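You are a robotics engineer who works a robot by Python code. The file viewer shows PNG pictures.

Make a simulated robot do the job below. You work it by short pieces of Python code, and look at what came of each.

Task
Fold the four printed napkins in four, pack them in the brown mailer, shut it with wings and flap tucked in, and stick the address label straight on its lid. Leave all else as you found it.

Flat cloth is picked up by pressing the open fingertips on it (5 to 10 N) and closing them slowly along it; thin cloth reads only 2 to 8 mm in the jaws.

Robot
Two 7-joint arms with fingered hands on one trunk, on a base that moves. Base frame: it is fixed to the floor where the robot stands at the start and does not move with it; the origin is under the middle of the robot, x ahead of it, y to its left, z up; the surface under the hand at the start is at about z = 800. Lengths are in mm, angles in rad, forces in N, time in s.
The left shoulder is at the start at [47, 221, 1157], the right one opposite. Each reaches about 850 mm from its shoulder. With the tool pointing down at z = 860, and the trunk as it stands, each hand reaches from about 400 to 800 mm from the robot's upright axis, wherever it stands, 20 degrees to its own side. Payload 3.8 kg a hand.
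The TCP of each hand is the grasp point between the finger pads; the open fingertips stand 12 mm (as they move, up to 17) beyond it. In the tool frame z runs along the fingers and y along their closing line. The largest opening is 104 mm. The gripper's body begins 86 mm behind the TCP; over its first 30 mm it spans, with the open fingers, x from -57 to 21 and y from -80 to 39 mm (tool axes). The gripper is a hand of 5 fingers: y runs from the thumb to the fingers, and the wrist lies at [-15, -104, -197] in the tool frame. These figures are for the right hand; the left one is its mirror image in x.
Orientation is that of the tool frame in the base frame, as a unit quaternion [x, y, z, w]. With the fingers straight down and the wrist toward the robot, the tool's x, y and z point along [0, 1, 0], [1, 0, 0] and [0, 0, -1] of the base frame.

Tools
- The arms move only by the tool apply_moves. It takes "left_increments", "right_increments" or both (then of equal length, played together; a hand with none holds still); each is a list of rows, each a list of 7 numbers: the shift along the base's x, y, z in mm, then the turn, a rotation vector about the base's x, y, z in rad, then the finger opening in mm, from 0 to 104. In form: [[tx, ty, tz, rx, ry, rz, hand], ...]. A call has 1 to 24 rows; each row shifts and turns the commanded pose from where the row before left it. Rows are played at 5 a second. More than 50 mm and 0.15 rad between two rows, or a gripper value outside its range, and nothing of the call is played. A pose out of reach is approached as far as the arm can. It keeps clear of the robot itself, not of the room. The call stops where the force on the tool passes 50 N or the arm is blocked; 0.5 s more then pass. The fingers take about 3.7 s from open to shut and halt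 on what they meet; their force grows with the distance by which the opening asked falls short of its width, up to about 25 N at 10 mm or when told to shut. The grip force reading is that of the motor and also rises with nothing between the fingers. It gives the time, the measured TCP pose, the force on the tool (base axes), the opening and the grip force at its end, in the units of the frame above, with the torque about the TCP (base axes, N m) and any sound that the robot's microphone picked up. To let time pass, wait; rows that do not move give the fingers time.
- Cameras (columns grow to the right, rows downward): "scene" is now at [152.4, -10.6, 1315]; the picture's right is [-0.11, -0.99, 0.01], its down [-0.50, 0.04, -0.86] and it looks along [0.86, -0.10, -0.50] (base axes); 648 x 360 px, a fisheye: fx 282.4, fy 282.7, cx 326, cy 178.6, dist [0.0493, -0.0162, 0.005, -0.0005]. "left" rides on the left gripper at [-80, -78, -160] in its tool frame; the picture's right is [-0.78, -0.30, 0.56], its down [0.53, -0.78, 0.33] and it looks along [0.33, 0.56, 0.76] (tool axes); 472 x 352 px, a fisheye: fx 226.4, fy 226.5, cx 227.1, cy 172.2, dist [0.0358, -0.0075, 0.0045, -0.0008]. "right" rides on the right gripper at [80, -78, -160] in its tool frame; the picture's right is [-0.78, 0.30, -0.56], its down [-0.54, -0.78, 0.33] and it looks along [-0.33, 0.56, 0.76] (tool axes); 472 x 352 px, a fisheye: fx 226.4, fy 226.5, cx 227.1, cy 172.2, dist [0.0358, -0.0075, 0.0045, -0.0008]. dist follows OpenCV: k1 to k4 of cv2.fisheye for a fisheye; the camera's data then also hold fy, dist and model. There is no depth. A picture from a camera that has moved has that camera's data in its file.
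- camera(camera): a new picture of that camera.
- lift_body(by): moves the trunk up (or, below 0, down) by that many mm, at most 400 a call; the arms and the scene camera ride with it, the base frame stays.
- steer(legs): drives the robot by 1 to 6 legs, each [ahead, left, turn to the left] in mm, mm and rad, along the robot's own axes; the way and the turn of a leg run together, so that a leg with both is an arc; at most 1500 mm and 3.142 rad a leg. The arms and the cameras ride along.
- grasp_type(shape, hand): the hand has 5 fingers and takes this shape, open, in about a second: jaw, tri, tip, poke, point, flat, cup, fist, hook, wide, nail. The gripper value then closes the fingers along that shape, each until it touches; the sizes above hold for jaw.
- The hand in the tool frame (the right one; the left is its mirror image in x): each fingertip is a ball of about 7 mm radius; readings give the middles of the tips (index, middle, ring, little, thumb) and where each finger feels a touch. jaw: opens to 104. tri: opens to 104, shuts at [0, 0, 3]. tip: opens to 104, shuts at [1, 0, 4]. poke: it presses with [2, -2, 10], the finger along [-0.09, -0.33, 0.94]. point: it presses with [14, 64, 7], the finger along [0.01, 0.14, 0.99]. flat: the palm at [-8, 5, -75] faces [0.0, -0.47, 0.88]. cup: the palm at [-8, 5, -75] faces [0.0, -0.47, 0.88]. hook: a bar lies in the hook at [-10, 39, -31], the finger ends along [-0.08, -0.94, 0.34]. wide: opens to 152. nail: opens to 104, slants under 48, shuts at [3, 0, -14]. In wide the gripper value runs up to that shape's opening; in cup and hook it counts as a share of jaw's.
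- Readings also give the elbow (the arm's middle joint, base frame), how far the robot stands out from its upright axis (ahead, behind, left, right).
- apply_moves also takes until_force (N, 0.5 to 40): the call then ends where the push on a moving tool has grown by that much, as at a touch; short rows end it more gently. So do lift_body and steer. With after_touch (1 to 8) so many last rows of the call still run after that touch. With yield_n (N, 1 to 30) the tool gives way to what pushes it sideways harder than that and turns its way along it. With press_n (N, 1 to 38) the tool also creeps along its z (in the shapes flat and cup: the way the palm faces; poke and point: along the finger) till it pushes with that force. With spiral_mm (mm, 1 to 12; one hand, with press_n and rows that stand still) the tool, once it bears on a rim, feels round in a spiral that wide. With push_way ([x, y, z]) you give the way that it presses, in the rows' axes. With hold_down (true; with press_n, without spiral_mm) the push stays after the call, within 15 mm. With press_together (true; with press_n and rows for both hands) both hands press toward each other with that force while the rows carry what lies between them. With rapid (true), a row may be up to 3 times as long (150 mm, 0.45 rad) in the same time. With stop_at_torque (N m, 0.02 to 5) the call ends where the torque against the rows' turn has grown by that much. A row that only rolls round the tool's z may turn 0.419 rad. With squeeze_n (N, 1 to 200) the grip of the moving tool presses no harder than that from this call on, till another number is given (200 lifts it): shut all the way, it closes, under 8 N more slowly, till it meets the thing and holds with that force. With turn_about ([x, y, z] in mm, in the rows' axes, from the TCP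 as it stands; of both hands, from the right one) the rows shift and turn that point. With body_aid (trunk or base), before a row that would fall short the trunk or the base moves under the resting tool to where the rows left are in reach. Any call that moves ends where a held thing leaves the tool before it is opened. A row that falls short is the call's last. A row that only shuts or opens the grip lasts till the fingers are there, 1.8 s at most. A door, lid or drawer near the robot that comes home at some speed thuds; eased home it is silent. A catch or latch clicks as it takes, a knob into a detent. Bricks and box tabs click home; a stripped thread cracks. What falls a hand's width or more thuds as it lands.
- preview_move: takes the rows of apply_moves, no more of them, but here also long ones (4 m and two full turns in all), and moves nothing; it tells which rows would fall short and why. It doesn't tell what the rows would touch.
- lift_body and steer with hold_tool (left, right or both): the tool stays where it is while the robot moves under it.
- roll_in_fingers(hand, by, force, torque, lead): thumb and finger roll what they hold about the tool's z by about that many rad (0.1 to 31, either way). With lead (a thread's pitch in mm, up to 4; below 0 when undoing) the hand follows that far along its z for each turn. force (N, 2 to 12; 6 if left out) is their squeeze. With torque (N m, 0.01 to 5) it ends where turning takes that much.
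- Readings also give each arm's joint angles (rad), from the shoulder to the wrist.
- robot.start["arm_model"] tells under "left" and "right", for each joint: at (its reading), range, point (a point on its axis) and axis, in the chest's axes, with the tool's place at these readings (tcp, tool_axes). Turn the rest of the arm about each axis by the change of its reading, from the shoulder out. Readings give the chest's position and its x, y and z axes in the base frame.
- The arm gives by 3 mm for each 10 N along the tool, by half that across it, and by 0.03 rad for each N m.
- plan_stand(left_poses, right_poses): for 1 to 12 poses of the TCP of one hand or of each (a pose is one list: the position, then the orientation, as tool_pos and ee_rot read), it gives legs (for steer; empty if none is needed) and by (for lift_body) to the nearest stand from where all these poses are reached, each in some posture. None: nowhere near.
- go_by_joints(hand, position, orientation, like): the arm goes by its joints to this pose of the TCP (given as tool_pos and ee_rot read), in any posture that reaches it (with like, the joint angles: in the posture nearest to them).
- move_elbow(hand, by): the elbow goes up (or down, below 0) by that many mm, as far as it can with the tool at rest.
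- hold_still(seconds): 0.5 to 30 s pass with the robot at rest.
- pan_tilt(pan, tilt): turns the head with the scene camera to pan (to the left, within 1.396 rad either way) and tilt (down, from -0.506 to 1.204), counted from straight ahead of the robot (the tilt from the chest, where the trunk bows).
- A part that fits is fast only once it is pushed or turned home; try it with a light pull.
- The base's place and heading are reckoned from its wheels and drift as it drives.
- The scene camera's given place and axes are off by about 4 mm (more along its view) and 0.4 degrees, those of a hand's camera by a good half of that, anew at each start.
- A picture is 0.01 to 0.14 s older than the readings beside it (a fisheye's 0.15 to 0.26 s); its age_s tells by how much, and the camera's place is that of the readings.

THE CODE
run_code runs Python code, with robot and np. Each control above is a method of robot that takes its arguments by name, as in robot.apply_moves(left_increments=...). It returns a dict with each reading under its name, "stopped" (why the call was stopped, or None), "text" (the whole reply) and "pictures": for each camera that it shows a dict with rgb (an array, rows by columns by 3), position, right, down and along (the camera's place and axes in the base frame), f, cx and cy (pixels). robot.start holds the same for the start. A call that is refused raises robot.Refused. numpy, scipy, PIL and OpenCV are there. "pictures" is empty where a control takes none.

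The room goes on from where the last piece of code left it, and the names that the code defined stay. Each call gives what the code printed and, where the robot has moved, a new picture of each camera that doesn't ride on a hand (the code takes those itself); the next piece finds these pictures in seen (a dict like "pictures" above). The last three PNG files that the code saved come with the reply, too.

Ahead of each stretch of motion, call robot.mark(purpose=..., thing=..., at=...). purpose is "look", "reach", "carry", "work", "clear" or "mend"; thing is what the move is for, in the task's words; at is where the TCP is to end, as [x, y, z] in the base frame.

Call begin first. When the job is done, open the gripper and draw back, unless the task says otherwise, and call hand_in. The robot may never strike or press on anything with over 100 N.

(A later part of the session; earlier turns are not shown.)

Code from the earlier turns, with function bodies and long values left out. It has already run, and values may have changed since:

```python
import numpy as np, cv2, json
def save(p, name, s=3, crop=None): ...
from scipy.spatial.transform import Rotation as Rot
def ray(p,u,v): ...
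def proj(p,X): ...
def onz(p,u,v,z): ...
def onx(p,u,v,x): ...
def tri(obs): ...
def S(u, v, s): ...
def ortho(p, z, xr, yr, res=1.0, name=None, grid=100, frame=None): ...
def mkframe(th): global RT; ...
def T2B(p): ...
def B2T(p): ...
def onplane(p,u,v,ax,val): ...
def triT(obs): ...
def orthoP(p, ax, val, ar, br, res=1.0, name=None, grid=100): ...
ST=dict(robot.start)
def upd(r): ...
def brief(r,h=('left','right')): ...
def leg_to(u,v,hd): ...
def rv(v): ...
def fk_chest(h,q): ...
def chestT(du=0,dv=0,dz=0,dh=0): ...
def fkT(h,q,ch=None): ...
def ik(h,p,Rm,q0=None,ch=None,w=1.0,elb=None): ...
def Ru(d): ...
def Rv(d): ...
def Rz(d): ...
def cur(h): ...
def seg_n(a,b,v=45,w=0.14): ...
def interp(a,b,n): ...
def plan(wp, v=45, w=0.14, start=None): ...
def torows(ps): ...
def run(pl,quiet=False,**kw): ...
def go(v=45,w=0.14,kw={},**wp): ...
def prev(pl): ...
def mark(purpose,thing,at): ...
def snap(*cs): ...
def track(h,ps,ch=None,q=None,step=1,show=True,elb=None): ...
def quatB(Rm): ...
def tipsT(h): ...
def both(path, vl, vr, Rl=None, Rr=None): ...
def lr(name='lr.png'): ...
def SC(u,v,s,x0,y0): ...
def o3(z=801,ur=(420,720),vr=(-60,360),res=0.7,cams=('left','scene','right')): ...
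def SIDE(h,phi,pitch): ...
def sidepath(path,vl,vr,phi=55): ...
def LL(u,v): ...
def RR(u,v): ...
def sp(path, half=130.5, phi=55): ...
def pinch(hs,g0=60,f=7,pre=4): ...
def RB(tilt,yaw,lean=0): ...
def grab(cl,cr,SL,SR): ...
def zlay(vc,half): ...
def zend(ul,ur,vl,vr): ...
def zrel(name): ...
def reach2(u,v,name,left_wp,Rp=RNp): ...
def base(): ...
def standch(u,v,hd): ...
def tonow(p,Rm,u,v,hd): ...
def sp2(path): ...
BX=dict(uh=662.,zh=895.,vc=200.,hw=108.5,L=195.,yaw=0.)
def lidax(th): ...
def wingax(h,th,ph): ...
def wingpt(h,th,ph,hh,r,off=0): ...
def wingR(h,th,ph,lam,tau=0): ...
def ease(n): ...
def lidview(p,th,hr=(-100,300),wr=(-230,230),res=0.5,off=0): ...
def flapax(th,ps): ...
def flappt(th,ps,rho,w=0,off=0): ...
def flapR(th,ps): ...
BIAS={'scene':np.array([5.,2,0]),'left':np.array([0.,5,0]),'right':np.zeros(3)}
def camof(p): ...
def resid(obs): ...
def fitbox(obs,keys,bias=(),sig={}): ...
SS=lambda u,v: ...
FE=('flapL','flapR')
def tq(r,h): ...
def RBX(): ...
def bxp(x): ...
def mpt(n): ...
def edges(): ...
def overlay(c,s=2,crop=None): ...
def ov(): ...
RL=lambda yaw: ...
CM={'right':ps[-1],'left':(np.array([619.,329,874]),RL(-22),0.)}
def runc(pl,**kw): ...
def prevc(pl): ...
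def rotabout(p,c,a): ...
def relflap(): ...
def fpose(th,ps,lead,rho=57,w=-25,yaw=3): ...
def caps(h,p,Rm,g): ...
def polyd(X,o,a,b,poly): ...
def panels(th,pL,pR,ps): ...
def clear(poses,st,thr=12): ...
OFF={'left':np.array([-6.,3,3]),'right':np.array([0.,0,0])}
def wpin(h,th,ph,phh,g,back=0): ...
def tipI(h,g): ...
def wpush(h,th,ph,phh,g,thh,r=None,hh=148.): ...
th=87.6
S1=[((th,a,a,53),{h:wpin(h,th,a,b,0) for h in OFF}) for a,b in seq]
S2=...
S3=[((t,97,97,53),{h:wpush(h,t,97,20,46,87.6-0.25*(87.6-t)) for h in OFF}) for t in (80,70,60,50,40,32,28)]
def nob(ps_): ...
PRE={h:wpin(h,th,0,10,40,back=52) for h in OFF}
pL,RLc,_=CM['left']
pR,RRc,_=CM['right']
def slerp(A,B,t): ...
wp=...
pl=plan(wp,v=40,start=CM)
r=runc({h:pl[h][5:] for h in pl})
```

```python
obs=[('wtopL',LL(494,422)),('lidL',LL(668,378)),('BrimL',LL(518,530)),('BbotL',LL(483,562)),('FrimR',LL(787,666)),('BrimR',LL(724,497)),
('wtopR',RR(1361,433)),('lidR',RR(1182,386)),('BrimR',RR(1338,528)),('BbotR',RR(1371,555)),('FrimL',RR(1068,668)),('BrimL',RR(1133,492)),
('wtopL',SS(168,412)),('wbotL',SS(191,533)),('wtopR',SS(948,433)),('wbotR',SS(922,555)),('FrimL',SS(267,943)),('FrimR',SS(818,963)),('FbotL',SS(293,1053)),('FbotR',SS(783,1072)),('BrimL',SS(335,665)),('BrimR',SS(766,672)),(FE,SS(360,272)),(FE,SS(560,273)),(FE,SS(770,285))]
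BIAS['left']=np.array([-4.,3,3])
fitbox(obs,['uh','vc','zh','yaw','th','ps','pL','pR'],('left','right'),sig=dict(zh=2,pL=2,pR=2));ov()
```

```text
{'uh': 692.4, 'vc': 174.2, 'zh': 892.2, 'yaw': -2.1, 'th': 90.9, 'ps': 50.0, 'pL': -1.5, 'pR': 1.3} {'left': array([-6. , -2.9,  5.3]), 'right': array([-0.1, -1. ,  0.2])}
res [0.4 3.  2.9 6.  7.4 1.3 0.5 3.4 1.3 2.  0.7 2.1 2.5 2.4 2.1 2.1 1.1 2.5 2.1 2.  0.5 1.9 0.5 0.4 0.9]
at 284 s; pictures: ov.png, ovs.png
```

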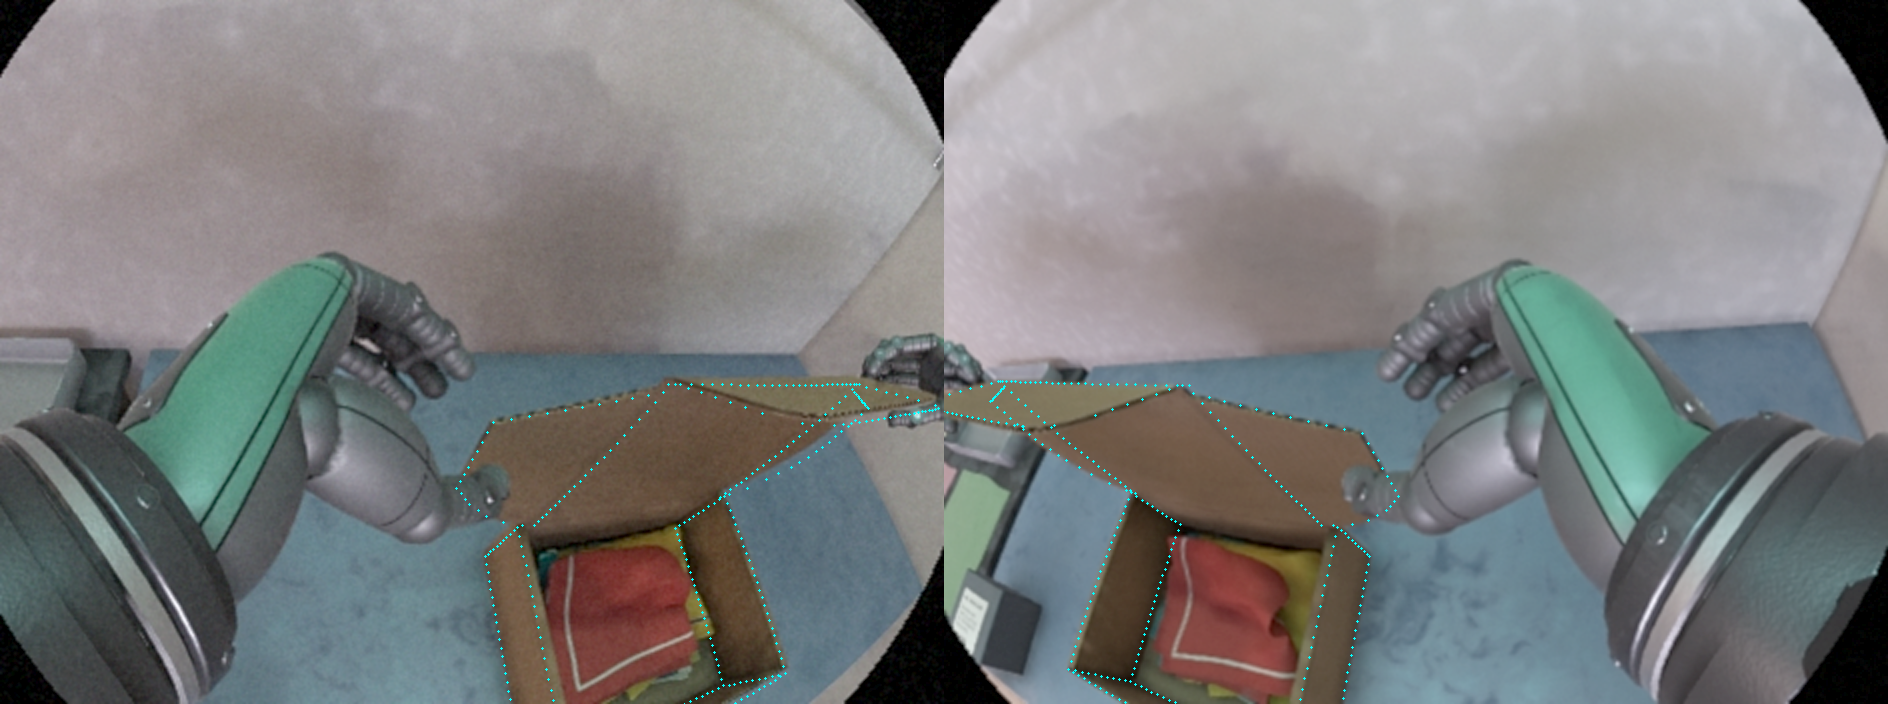

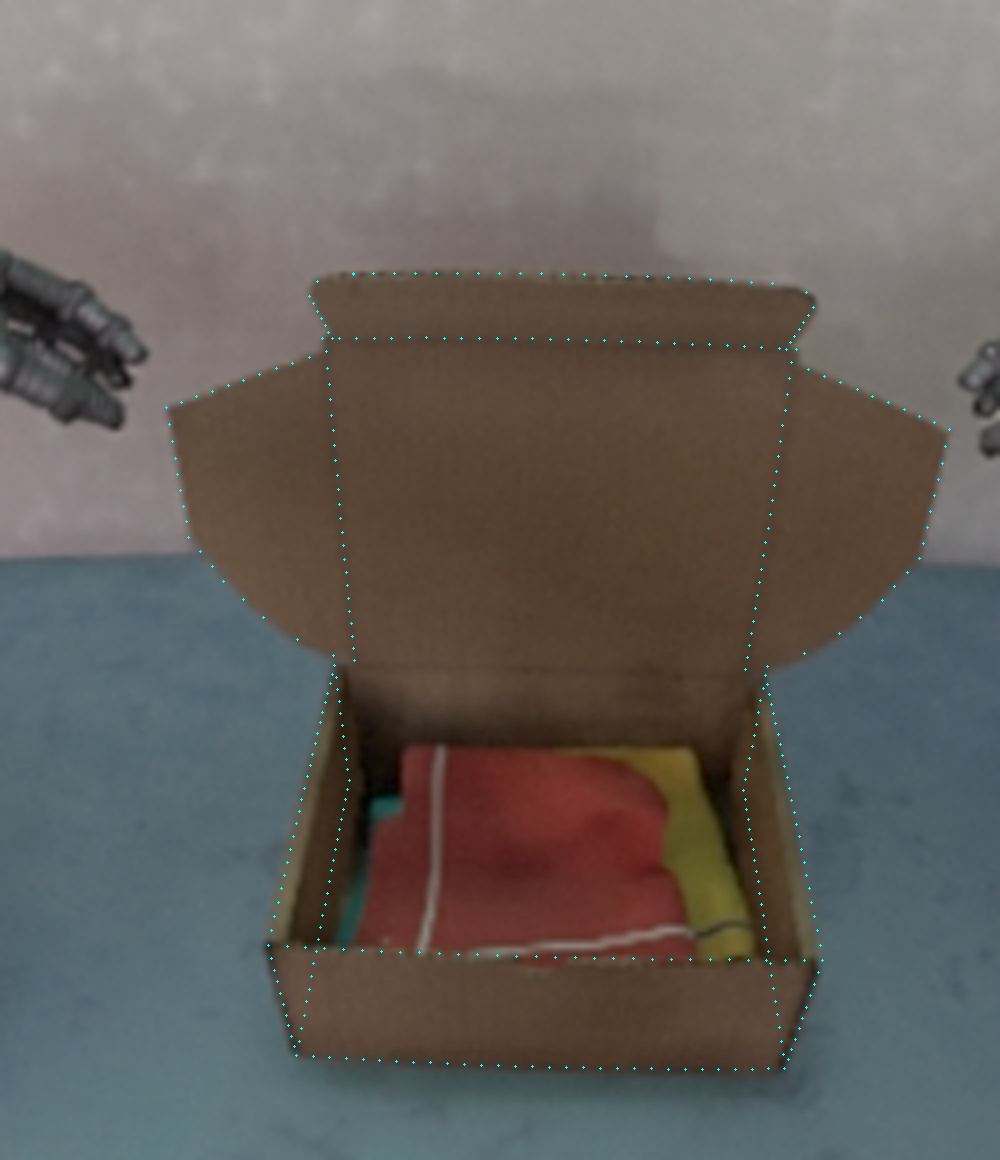

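```python
OFF={'left':np.array([-4.,-2,5]),'right':np.array([-2.,-1,0])};th=90.5
wp={h:[(*wpin(h,th,0,10,32,back=24),2),(*wpin(h,th,0,10,18),2),(*wpin(h,th,0,10,0),1)] for h in OFF}
pl=plan(wp,start=CM);r=runc({h:pl[h][1:] for h in pl},squeeze_n=10)
for h in OFF: print(r.get(h+'_touch'),tq(r,h))
S1=[{h:wpin(h,th-a/30,a,b,0) for h in OFF} for a,b in [(7,16),(14,23),(22,30),(30,36),(38,42),(46,47),(54,52),(61,57),(68,61)]]
pl={h:[x[h] for x in S1] for h in OFF};r=prevc(pl)
ok=all(ST[h+'_gripper_force']>6 for h in OFF)
if 'every row is in reach' in r['text'] and ok:
    mark('work','wings',pl['left'][-1][0]);r=runc(pl)
    for h in OFF: print(r.get(h+'_touch'),tq(r,h),np.round(r[h+'_joint angles'],2))
    BX.update(th=88.2,pL=68,pR=68)
snap();ov()
```

```text
t=287.2 stopped=None
 left T[ 696.4  347.1 1043.7] F[ 0.1 -1.1  0. ] w=1.8 gf=9.9 elbowT[ 279.2  643.4 1175.9]
 right T[ 685.7   -1.7 1038.5] F[ 1.2  0.2 -0.4] w=0.3 gf=9.5 elbowT[ 250.9 -269.2 1184.1]
[[-6.2, -1.9, 1.9], [10.8, -1.1, 4.0], [27.9, 1.3, 0.0], None, [-0.8, -2.9, 3.2]] [ -56.4  -75.6 -120. ]
[[6.0, -1.0, 3.1], [-11.3, 0.0, 2.9], [-28.3, 2.3, -0.2], None, [1.3, -3.9, 3.3]] [ 85.4   1.1 190. ]
9 rows: every row is in reach
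left fingertips at the last pose, as now bent (base frame): [[706.0, 58.0, 1045.0], [701.0, 65.0, 1031.0], [695.0, 77.0, 1021.0], [680.0, 90.0, 1015.0], [693.0, 52.0, 1041.0]]
right fingertips at the last pose, as now bent (base frame): [[601.0, -192.0, 1040.0], [592.0, -195.0, 1026.0], [578.0, -197.0, 1016.0], [559.0, -196.0, 1011.0], [596.0, -179.0, 1035.0]]
t=289.7 stopped=None
 left T[ 629.7  312.  1042.2] F[ 0.5  2.5 -1.1] w=1.0 gf=9.8 elbowT[ 312.   606.9 1202. ]
 right T[ 621.7   38.6 1038.4] F[ 0.1 -4.5  0.9] w=1.3 gf=10.4 elbowT[ 289.9 -234.6 1203.1]
[[-6.0, -0.1, 2.7], [9.7, -1.0, 4.2], None, None, [-0.9, -3.0, 2.0]] [  78.8 -119.5   70. ] [ 1.9  0.8 -1.8  2.1  0.6 -1.4  2.8]
[[5.3, 0.2, 4.2], [-9.9, 0.0, 3.8], None, None, [1.5, -2.6, 1.4]] [40.9  5.2 90. ] [ 2.   0.9 -1.9  2.2  0.6 -1.4  2.8]
at 290 s; pictures: scene, ov.png, ovs.png
```

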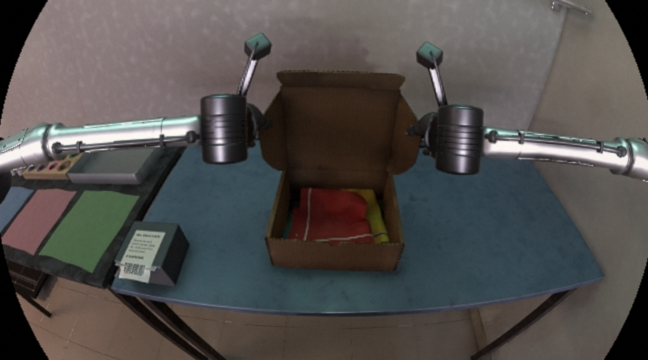

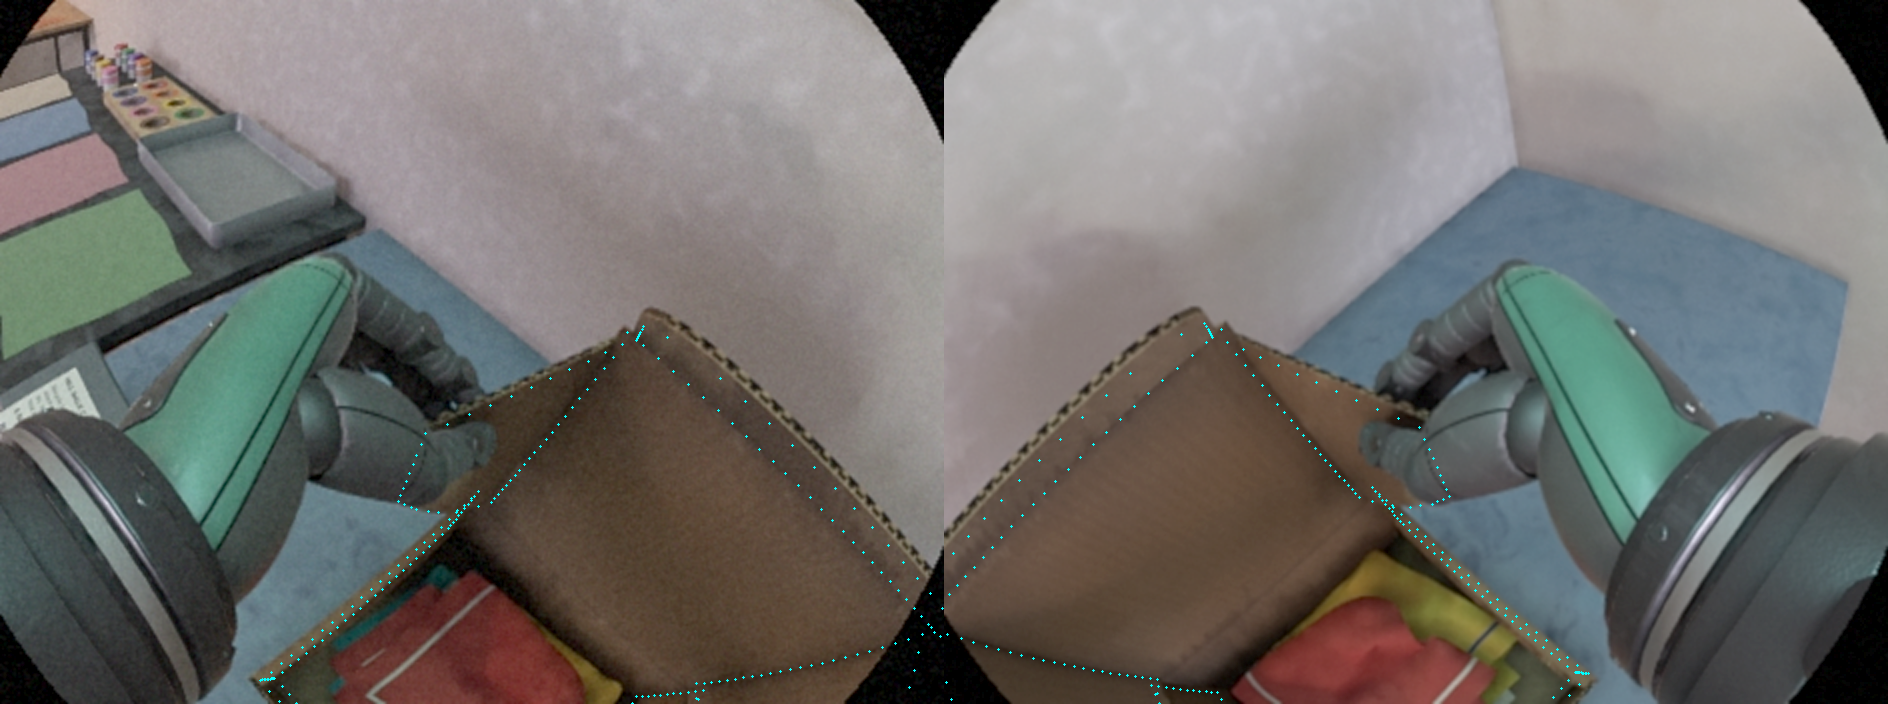

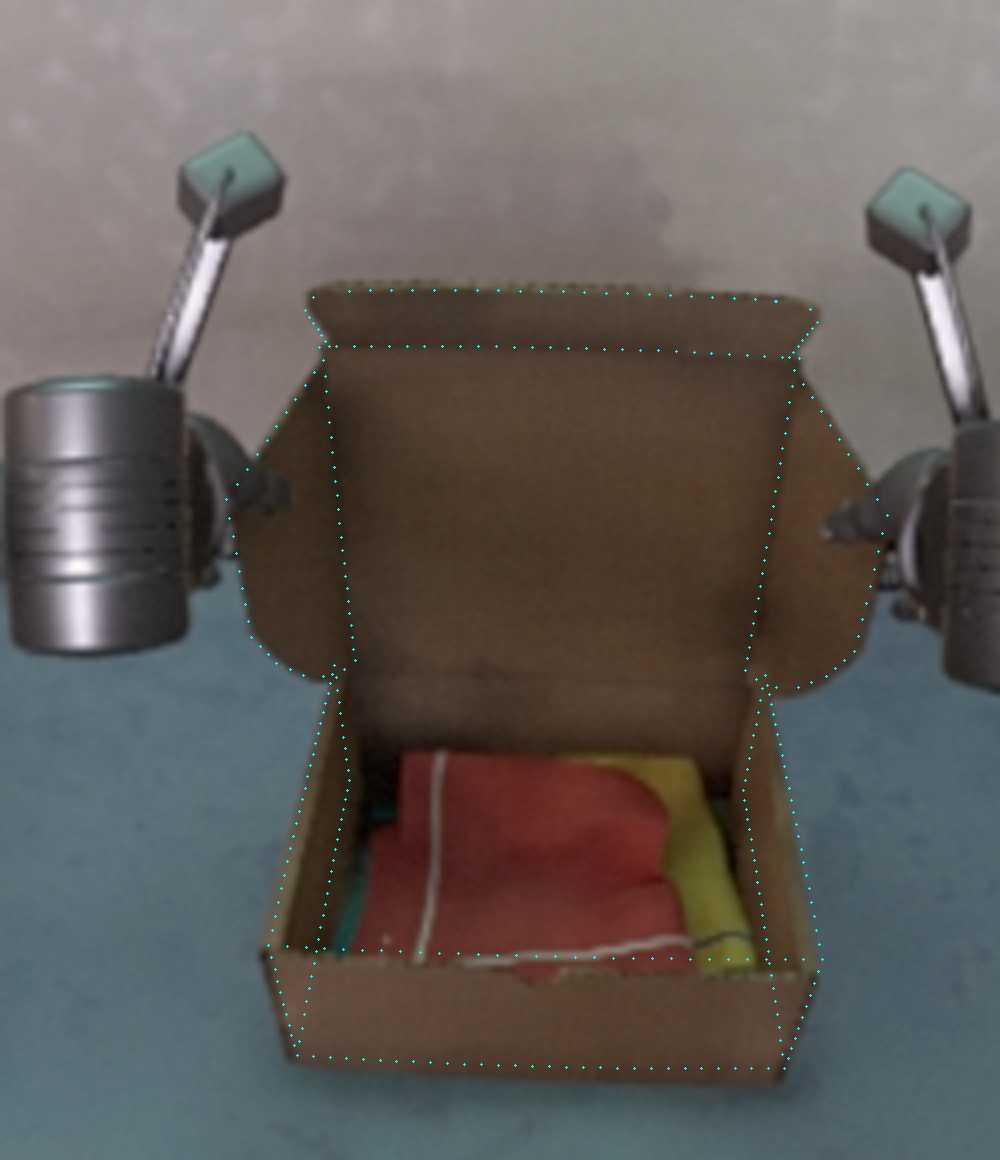

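```python
BX.update(uh=686.5,th=90.5,ps=49);th=90.5
print([wpin(h,th,68,61,0)[0]-CM[h][0] for h in OFF])
S2=[{h:wpush(h,th-t,a,b,g,th) for h in OFF} for t,a,b,g in [(0,70,61,7),(0,73,60,13),(0,76,57,19),(0.5,80,52,25),(1,84,46,30),(1.5,88,39,35),(2,92,32,40),(3,96,25,44),(4,99,20,46)]]
pl={h:[x[h] for x in S2] for h in OFF};r=prevc(pl)
if 'every row is in reach' in r['text']:
    mark('work','wings',pl['left'][-1][0]);r=runc(pl)
    for h in OFF: print(r.get(h+'_touch'),r[h+'_fingertips'][0],tipsT(h)[0]-OFF[h],wingpt(h,86.5,99,148,49,8),np.round(r[h+'_joint angles'],2))
    BX.update(th=86.5,pL=97,pR=97)
snap();ov()
```

```text
[array([-0.2, -0.2,  2.4]), array([-0.2, -0.2,  2.4])]
9 rows: every row is in reach
left fingertips at the last pose, as now bent (base frame): [[665.0, 40.0, 1044.0], [664.0, 50.0, 1031.0], [664.0, 64.0, 1020.0], [663.0, 84.0, 1016.0], [651.0, 45.0, 1040.0]]
right fingertips at the last pose, as now bent (base frame): [[586.0, -150.0, 1038.0], [577.0, -157.0, 1027.0], [567.0, -167.0, 1016.0], [554.0, -180.0, 1011.0], [572.0, -144.0, 1036.0]]
t=292.0 stopped=None
 left T[ 598.2  284.8 1041.9] F[-0.   2.9 -0.2] w=48.6 gf=0.1 elbowT[ 249.   663.7 1191. ]
 right T[ 592.2   67.3 1036.8] F[ 1.1 -3.6 -0.1] w=48.6 gf=0.0 elbowT[ 217.9 -286.2 1189. ]
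[[-9.8, 36.2, 12.2], None, None, None, None] [-6.2, 34.3, 4.1] [ 637.1  290.4 1038.5] [ 632.1  288.  1036.9] [ 2.   1.1 -1.9  2.1  0.9 -0.7  2. ]
[[9.3, 37.4, 11.6], None, None, None, None] [5.6, 35.3, 4.1] [ 629.5   61.3 1038.1] [ 623.8   64.7 1036.9] [ 2.1  1.2 -2.   2.2  0.9 -0.7  2.1]
at 292 s; pictures: scene, ov.png, ovs.png
```

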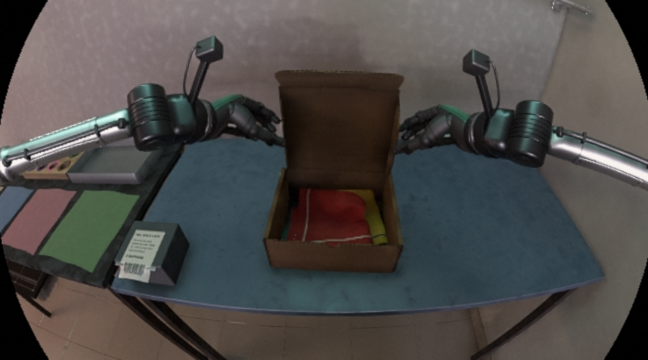

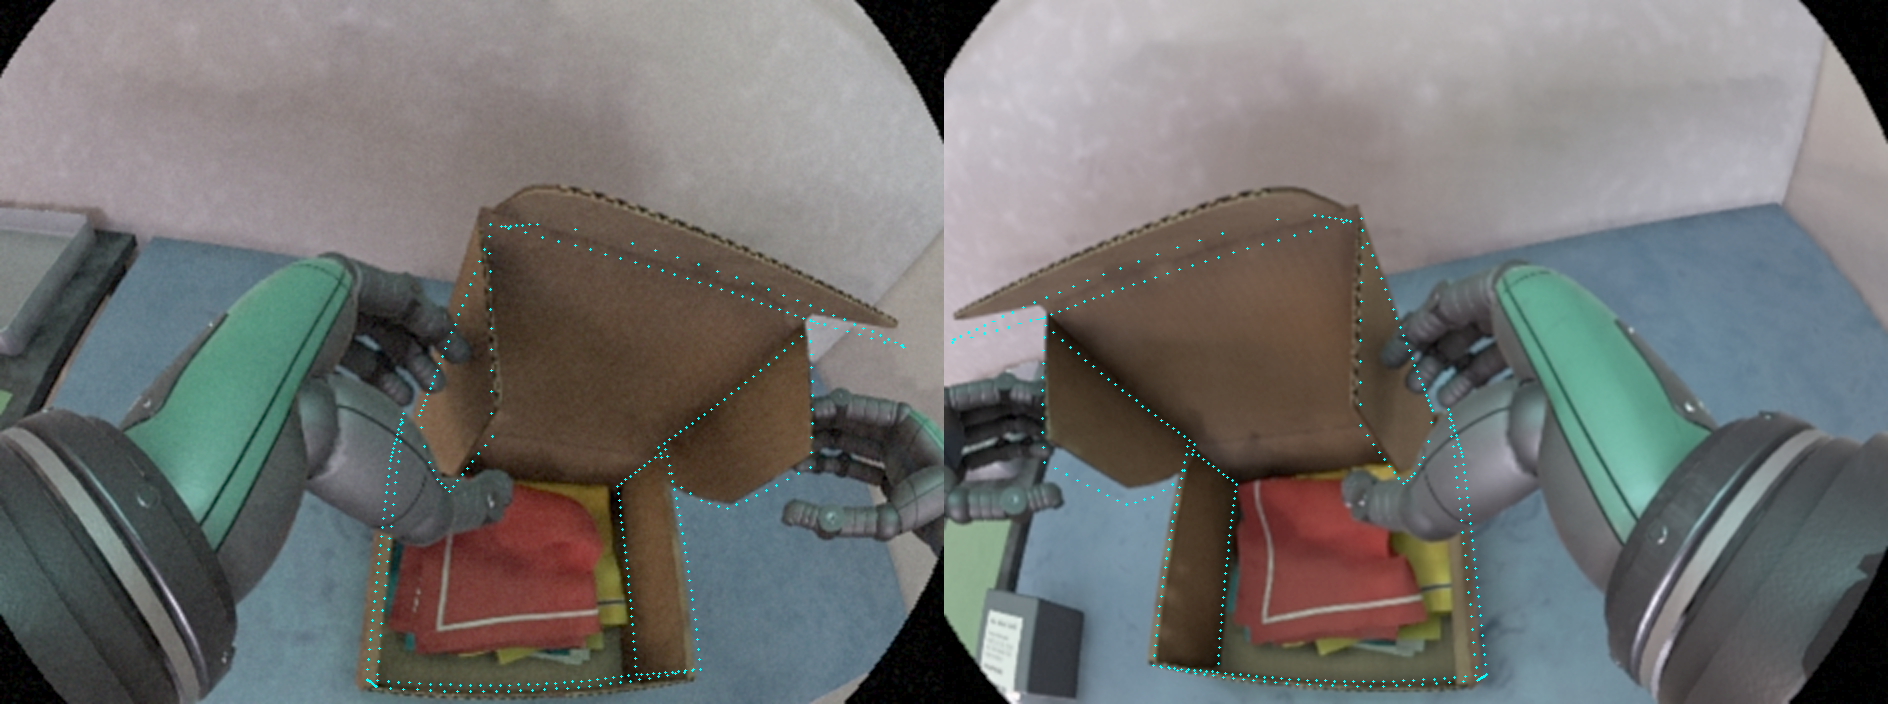

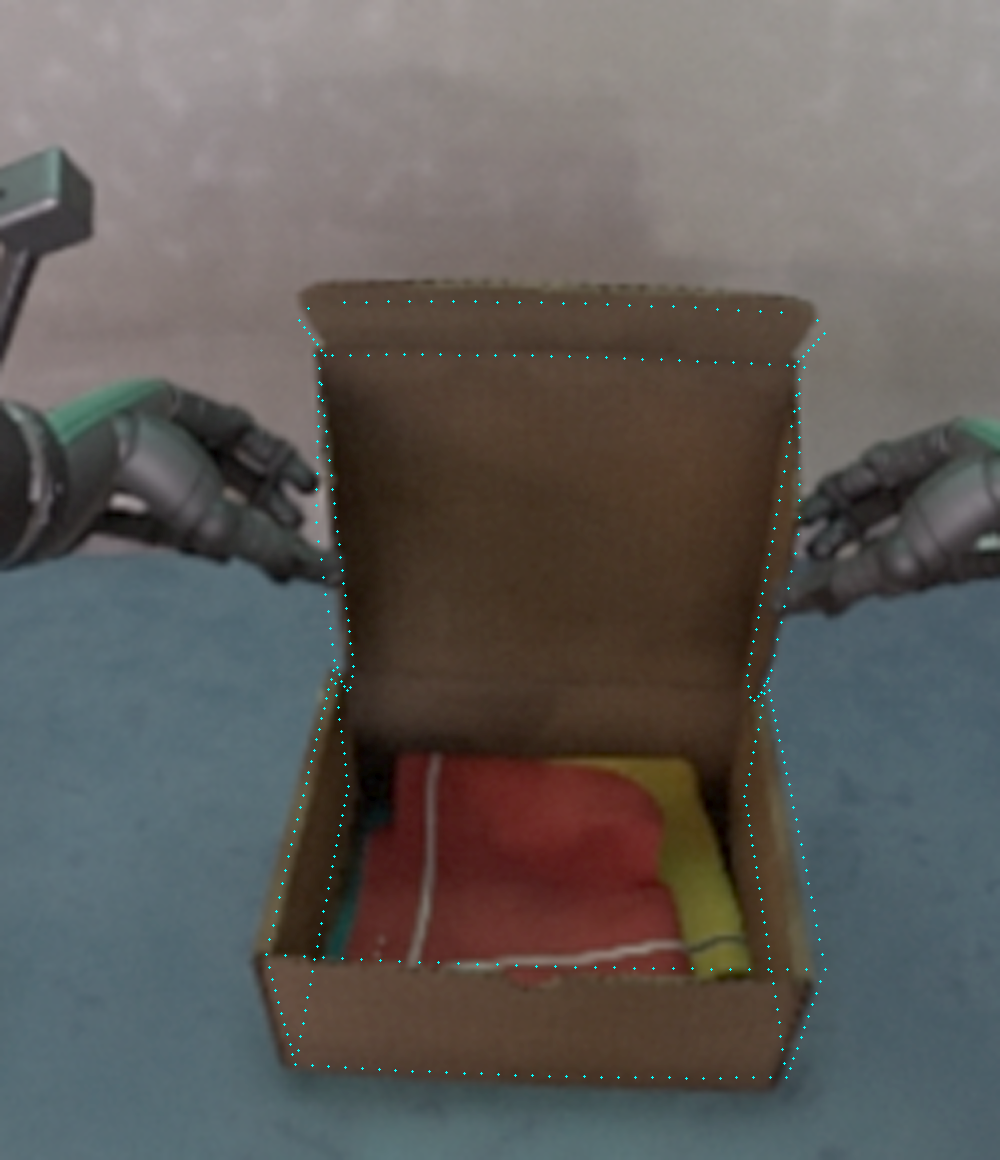

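```python
obs=[('lidL',LL(483,209)),('wtopL',LL(497,410)),('wbotL',LL(452,477)),('lidR',LL(806,318)),('wtopR',LL(812,450)),('wbotR',LL(728,503)),('FrimL',LL(359,688)),('FrimR',LL(695,679)),
('lidR',RR(1360,208)),('wtopR',RR(1353,405)),('wbotR',RR(1404,479)),('lidL',RR(1046,315)),('wtopL',RR(1048,440)),('wbotL',RR(1125,488)),('FrimL',RR(1148,663)),('FrimR',RR(1484,682)),
('FrimL',SS(255,956)),('FrimR',SS(814,983)),('FbotL',SS(285,1063)),('FbotR',SS(773,1092)),(FE,SS(360,281)),(FE,SS(560,282)),(FE,SS(760,294)),('lidL',SS(315,347)),('lidR',SS(800,360))]
fitbox(obs,['uh','vc','yaw','th','ps','pL','pR','hw'],('left','right'),sig=dict(hw=1));ov()
def relwing(h,X):
    ph=BX['pL'] if h=='left' else BX['pR'];e1,d,m,ev=wingax(h,BX['th'],ph);x=RBX().T@(X-wingpt(h,BX['th'],ph,0,0));return np.array([x@e1,x@d,x@m])
for h in OFF: print(h,relwing(h,tipsT(h)[0]-BIAS[h]))
```

```text
{'uh': 682.4, 'vc': 176.2, 'yaw': -3.1, 'th': 90.1, 'ps': 49.2, 'pL': 100.9, 'pR': 96.3, 'hw': 111.4} {'left': array([-5.1, -0.4,  5.5]), 'right': array([ 2.2, -4.1, -0.1])}
res [1.2 0.7 1.5 4.2 3.1 1.8 2.6 2.4 1.5 1.7 1.8 6.7 0.6 4.5 2.7 7.  0.8 1.2 1.9 2.9 0.1 0.4 0.6 0.5 1.1]
left [145.7  49.8   8.2]
right [146.   50.6   9. ]
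at 292 s; pictures: ov.png, ovs.png
```

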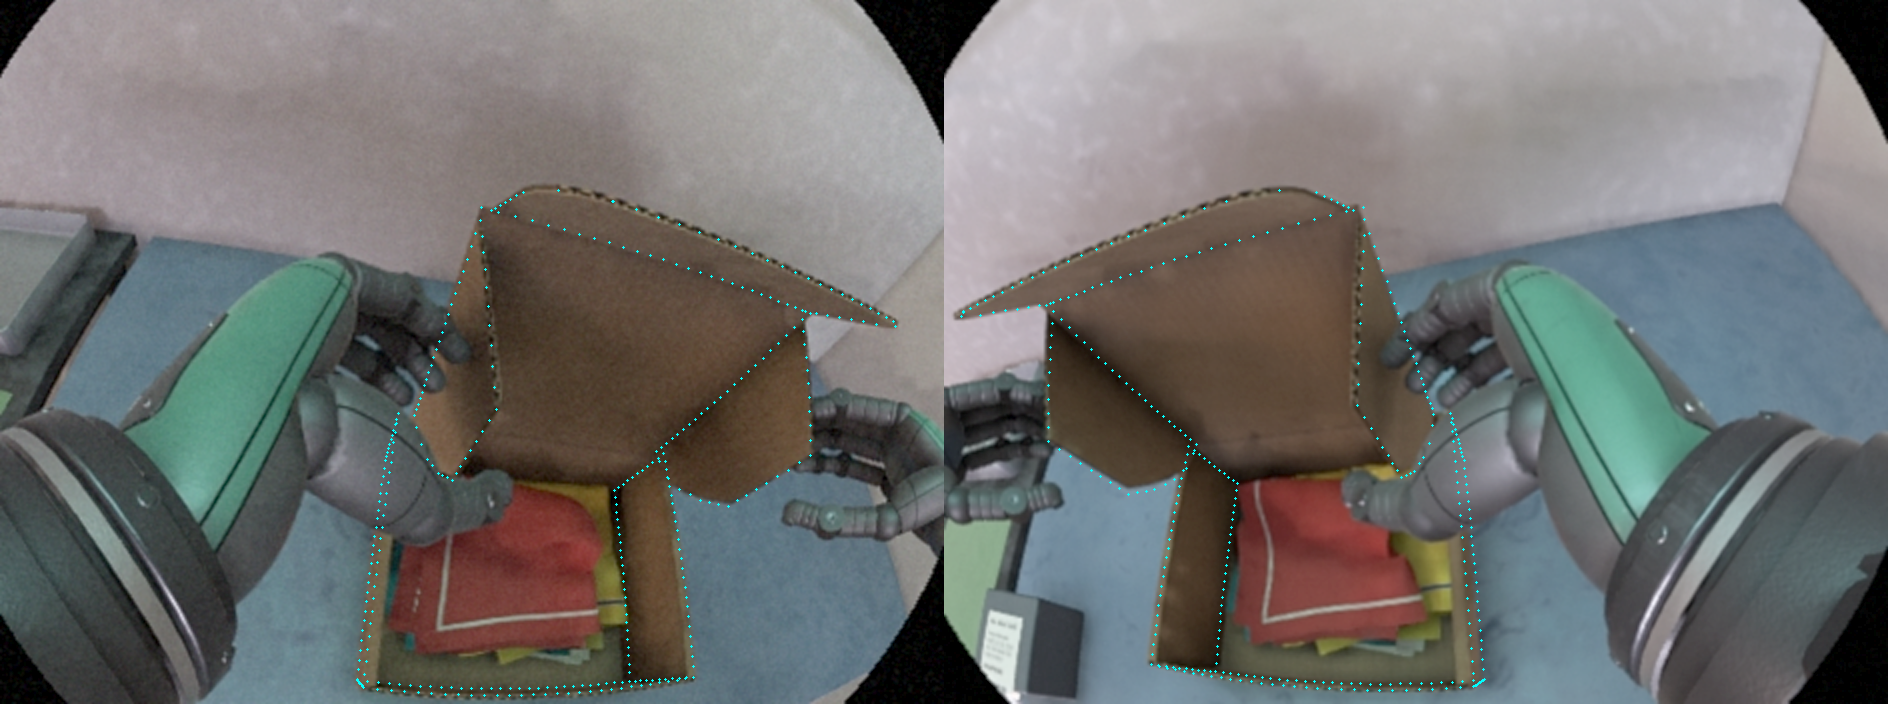

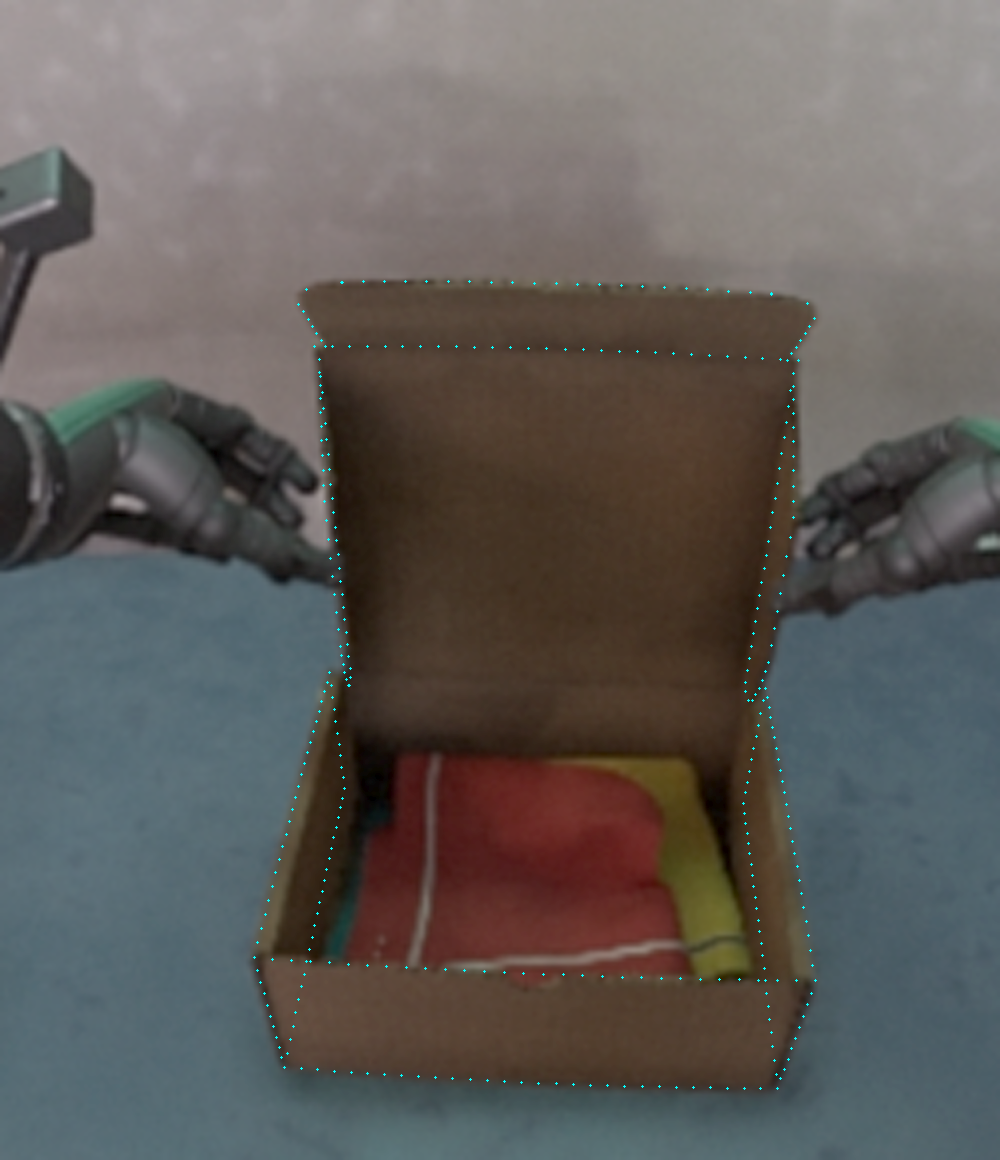

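```python
C0=dict(CM);H0=bxp([0,0,0]);AX=RBX()[:,1]
TIP0={h:np.array(ST[h+'_fingertips'][0]) for h in OFF}
def lowpose(h,d,inw=0):
    p,Rm,g=C0[h];X=p+Rm@TIP0[h];Q=rv(-AX*np.radians(d));H=H0+BIAS[h]
    R2_=rv(-AX*np.radians(d*0.25))@Rm
    return (H+Q@(X-H)-R2_@TIP0[h]+AX*inw*(-1 if h=='left' else 1),R2_,g)
pl={h:[lowpose(h,d) for d in (2,6,11,16,21,26,30)] for h in OFF};r=prevc(pl)
if 'every row is in reach' in r['text']:
    mark('work','lid',lowpose('left',57)[0]);r=runc(pl)
    for h in OFF: print(r.get(h+'_touch'),r[h+'_fingertips'][0],np.round(r[h+'_joint angles'],2))
    BX.update(th=60)
snap();ov()
```

```text
7 rows: every row is in reach
left fingertips at the last pose, as now bent (base frame): [[631.0, 65.0, 998.0], [632.0, 75.0, 984.0], [634.0, 88.0, 974.0], [639.0, 107.0, 970.0], [570.0, 73.0, 987.0]]
right fingertips at the last pose, as now bent (base frame): [[543.0, -139.0, 992.0], [537.0, -148.0, 979.0], [529.0, -158.0, 968.0], [519.0, -174.0, 964.0], [497.0, -101.0, 981.0]]
t=294.5 stopped=None
 left T[532.8 287.2 992.1] F[ 0.2  0.3 -0.8] w=46.0 gf=0.1 elbowT[ 209.3  688.  1153.1]
 right T[527.2  72.  986.3] F[ 1.  -0.8 -0.1] w=47.3 gf=0.0 elbowT[ 178.6 -303.9 1152.9]
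None [-6.1, 29.6, 4.0] [ 1.8  1.3 -1.9  2.4  0.3 -0.7  2.4]
None [6.1, 29.8, 4.0] [ 1.8  1.4 -2.   2.4  0.2 -0.7  2.4]
at 294 s; pictures: scene, ov.png, ovs.png
```

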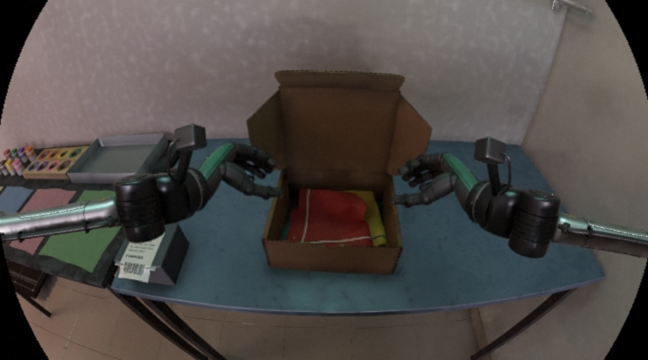

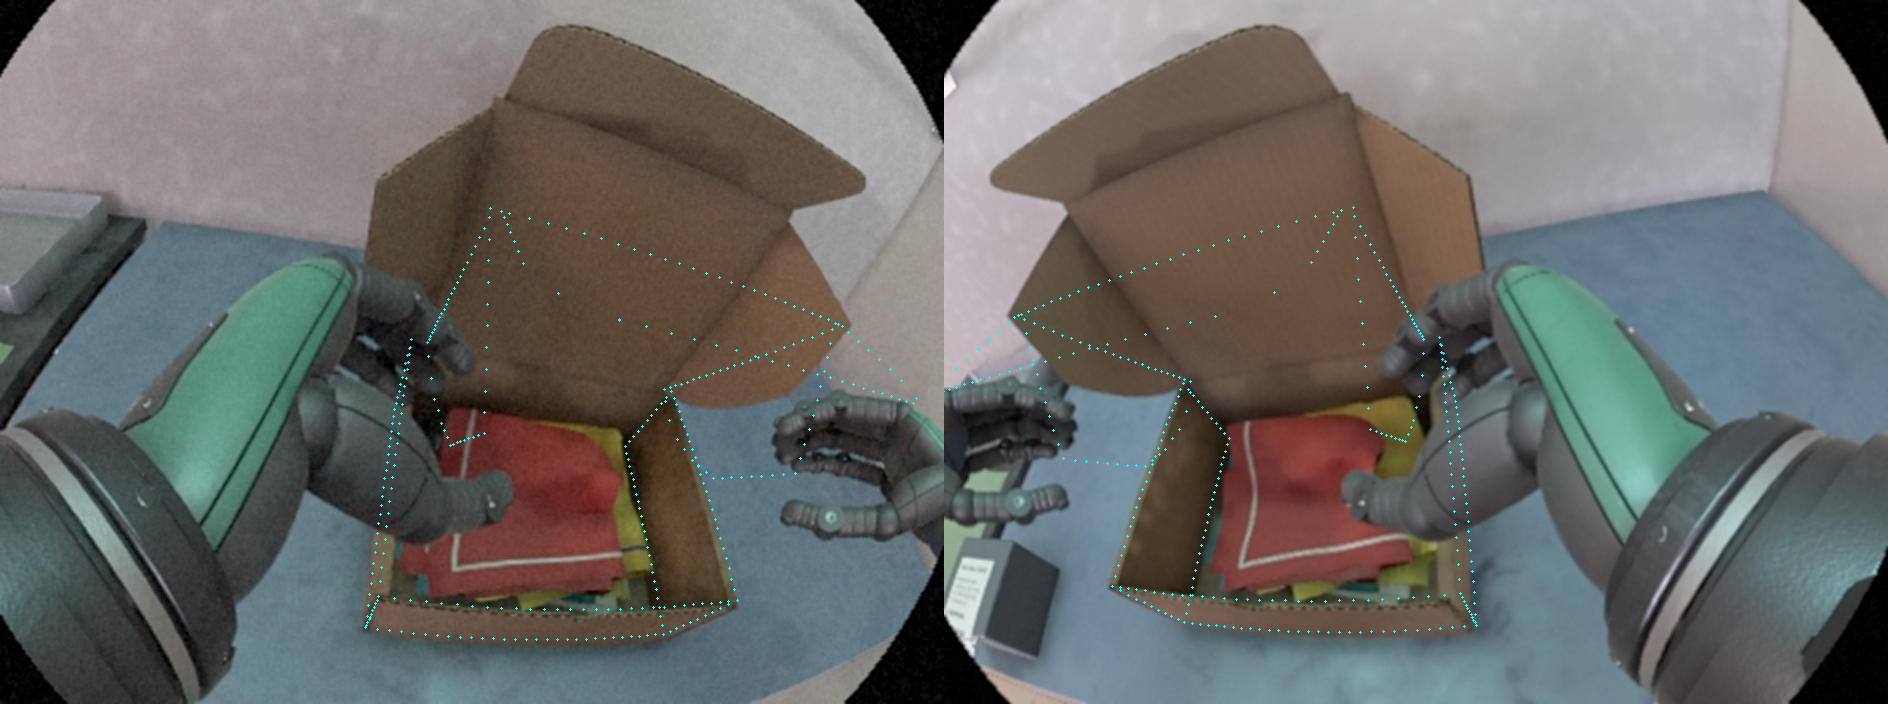

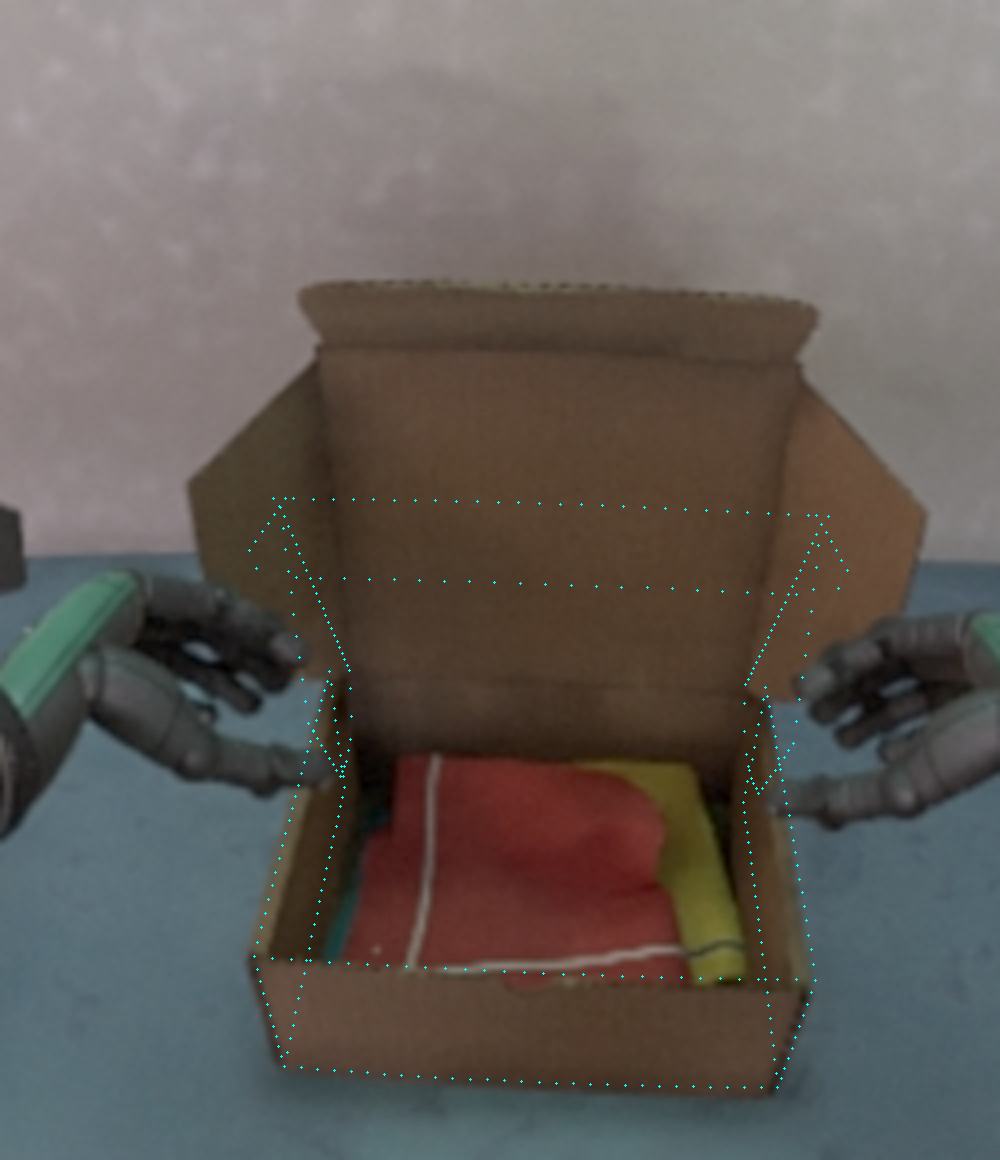

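```python
print([l for l in r['text'].split('\n') if 'sound' in l or 'hear' in l])
obs=[('lidL',LL(494,97)),('wtopL',LL(376,183)),('lidR',LL(792,211)),('wtopR',LL(850,326)),('wbotR',LL(795,390)),('FrimL',LL(364,612)),('FrimR',LL(738,603)),
('lidR',RR(1349,93)),('wtopR',RR(1468,174)),('lidL',RR(1066,205)),('wtopL',RR(1007,316)),('wbotL',RR(1063,380)),('FrimL',RR(1109,588)),('FrimR',RR(1474,603)),
('FrimL',SS(249,955)),('FrimR',SS(811,989)),('FbotL',SS(277,1066)),('FbotR',SS(771,1097)),(FE,SS(360,281)),(FE,SS(560,284)),(FE,SS(760,294)),('lidL',SS(316,346)),('lidR',SS(802,365)),('wtopL',SS(188,483)),('wtopR',SS(928,516))]
BX.update(th=90,pL=52,pR=52)
fitbox(obs,['uh','vc','yaw','th','ps','pL','pR'],('left','right'));ov()
```

```text
[]
{'uh': 679.2, 'vc': 176.6, 'yaw': -3.4, 'th': 90.0, 'ps': 48.9, 'pL': 55.7, 'pR': 51.8} {'left': array([-7.6,  1.8,  7.4]), 'right': array([ 0.9, -5.5,  2.5])}
res [2.2 3.2 0.6 2.7 7.  6.3 3.4 3.5 2.6 1.3 1.9 5.5 1.1 7.5 2.4 1.4 2.5 2.6 0.2 0.1 0.1 1.5 1.8 2.2 3.2]
at 294 s; pictures: ov.png, ovs.png
```

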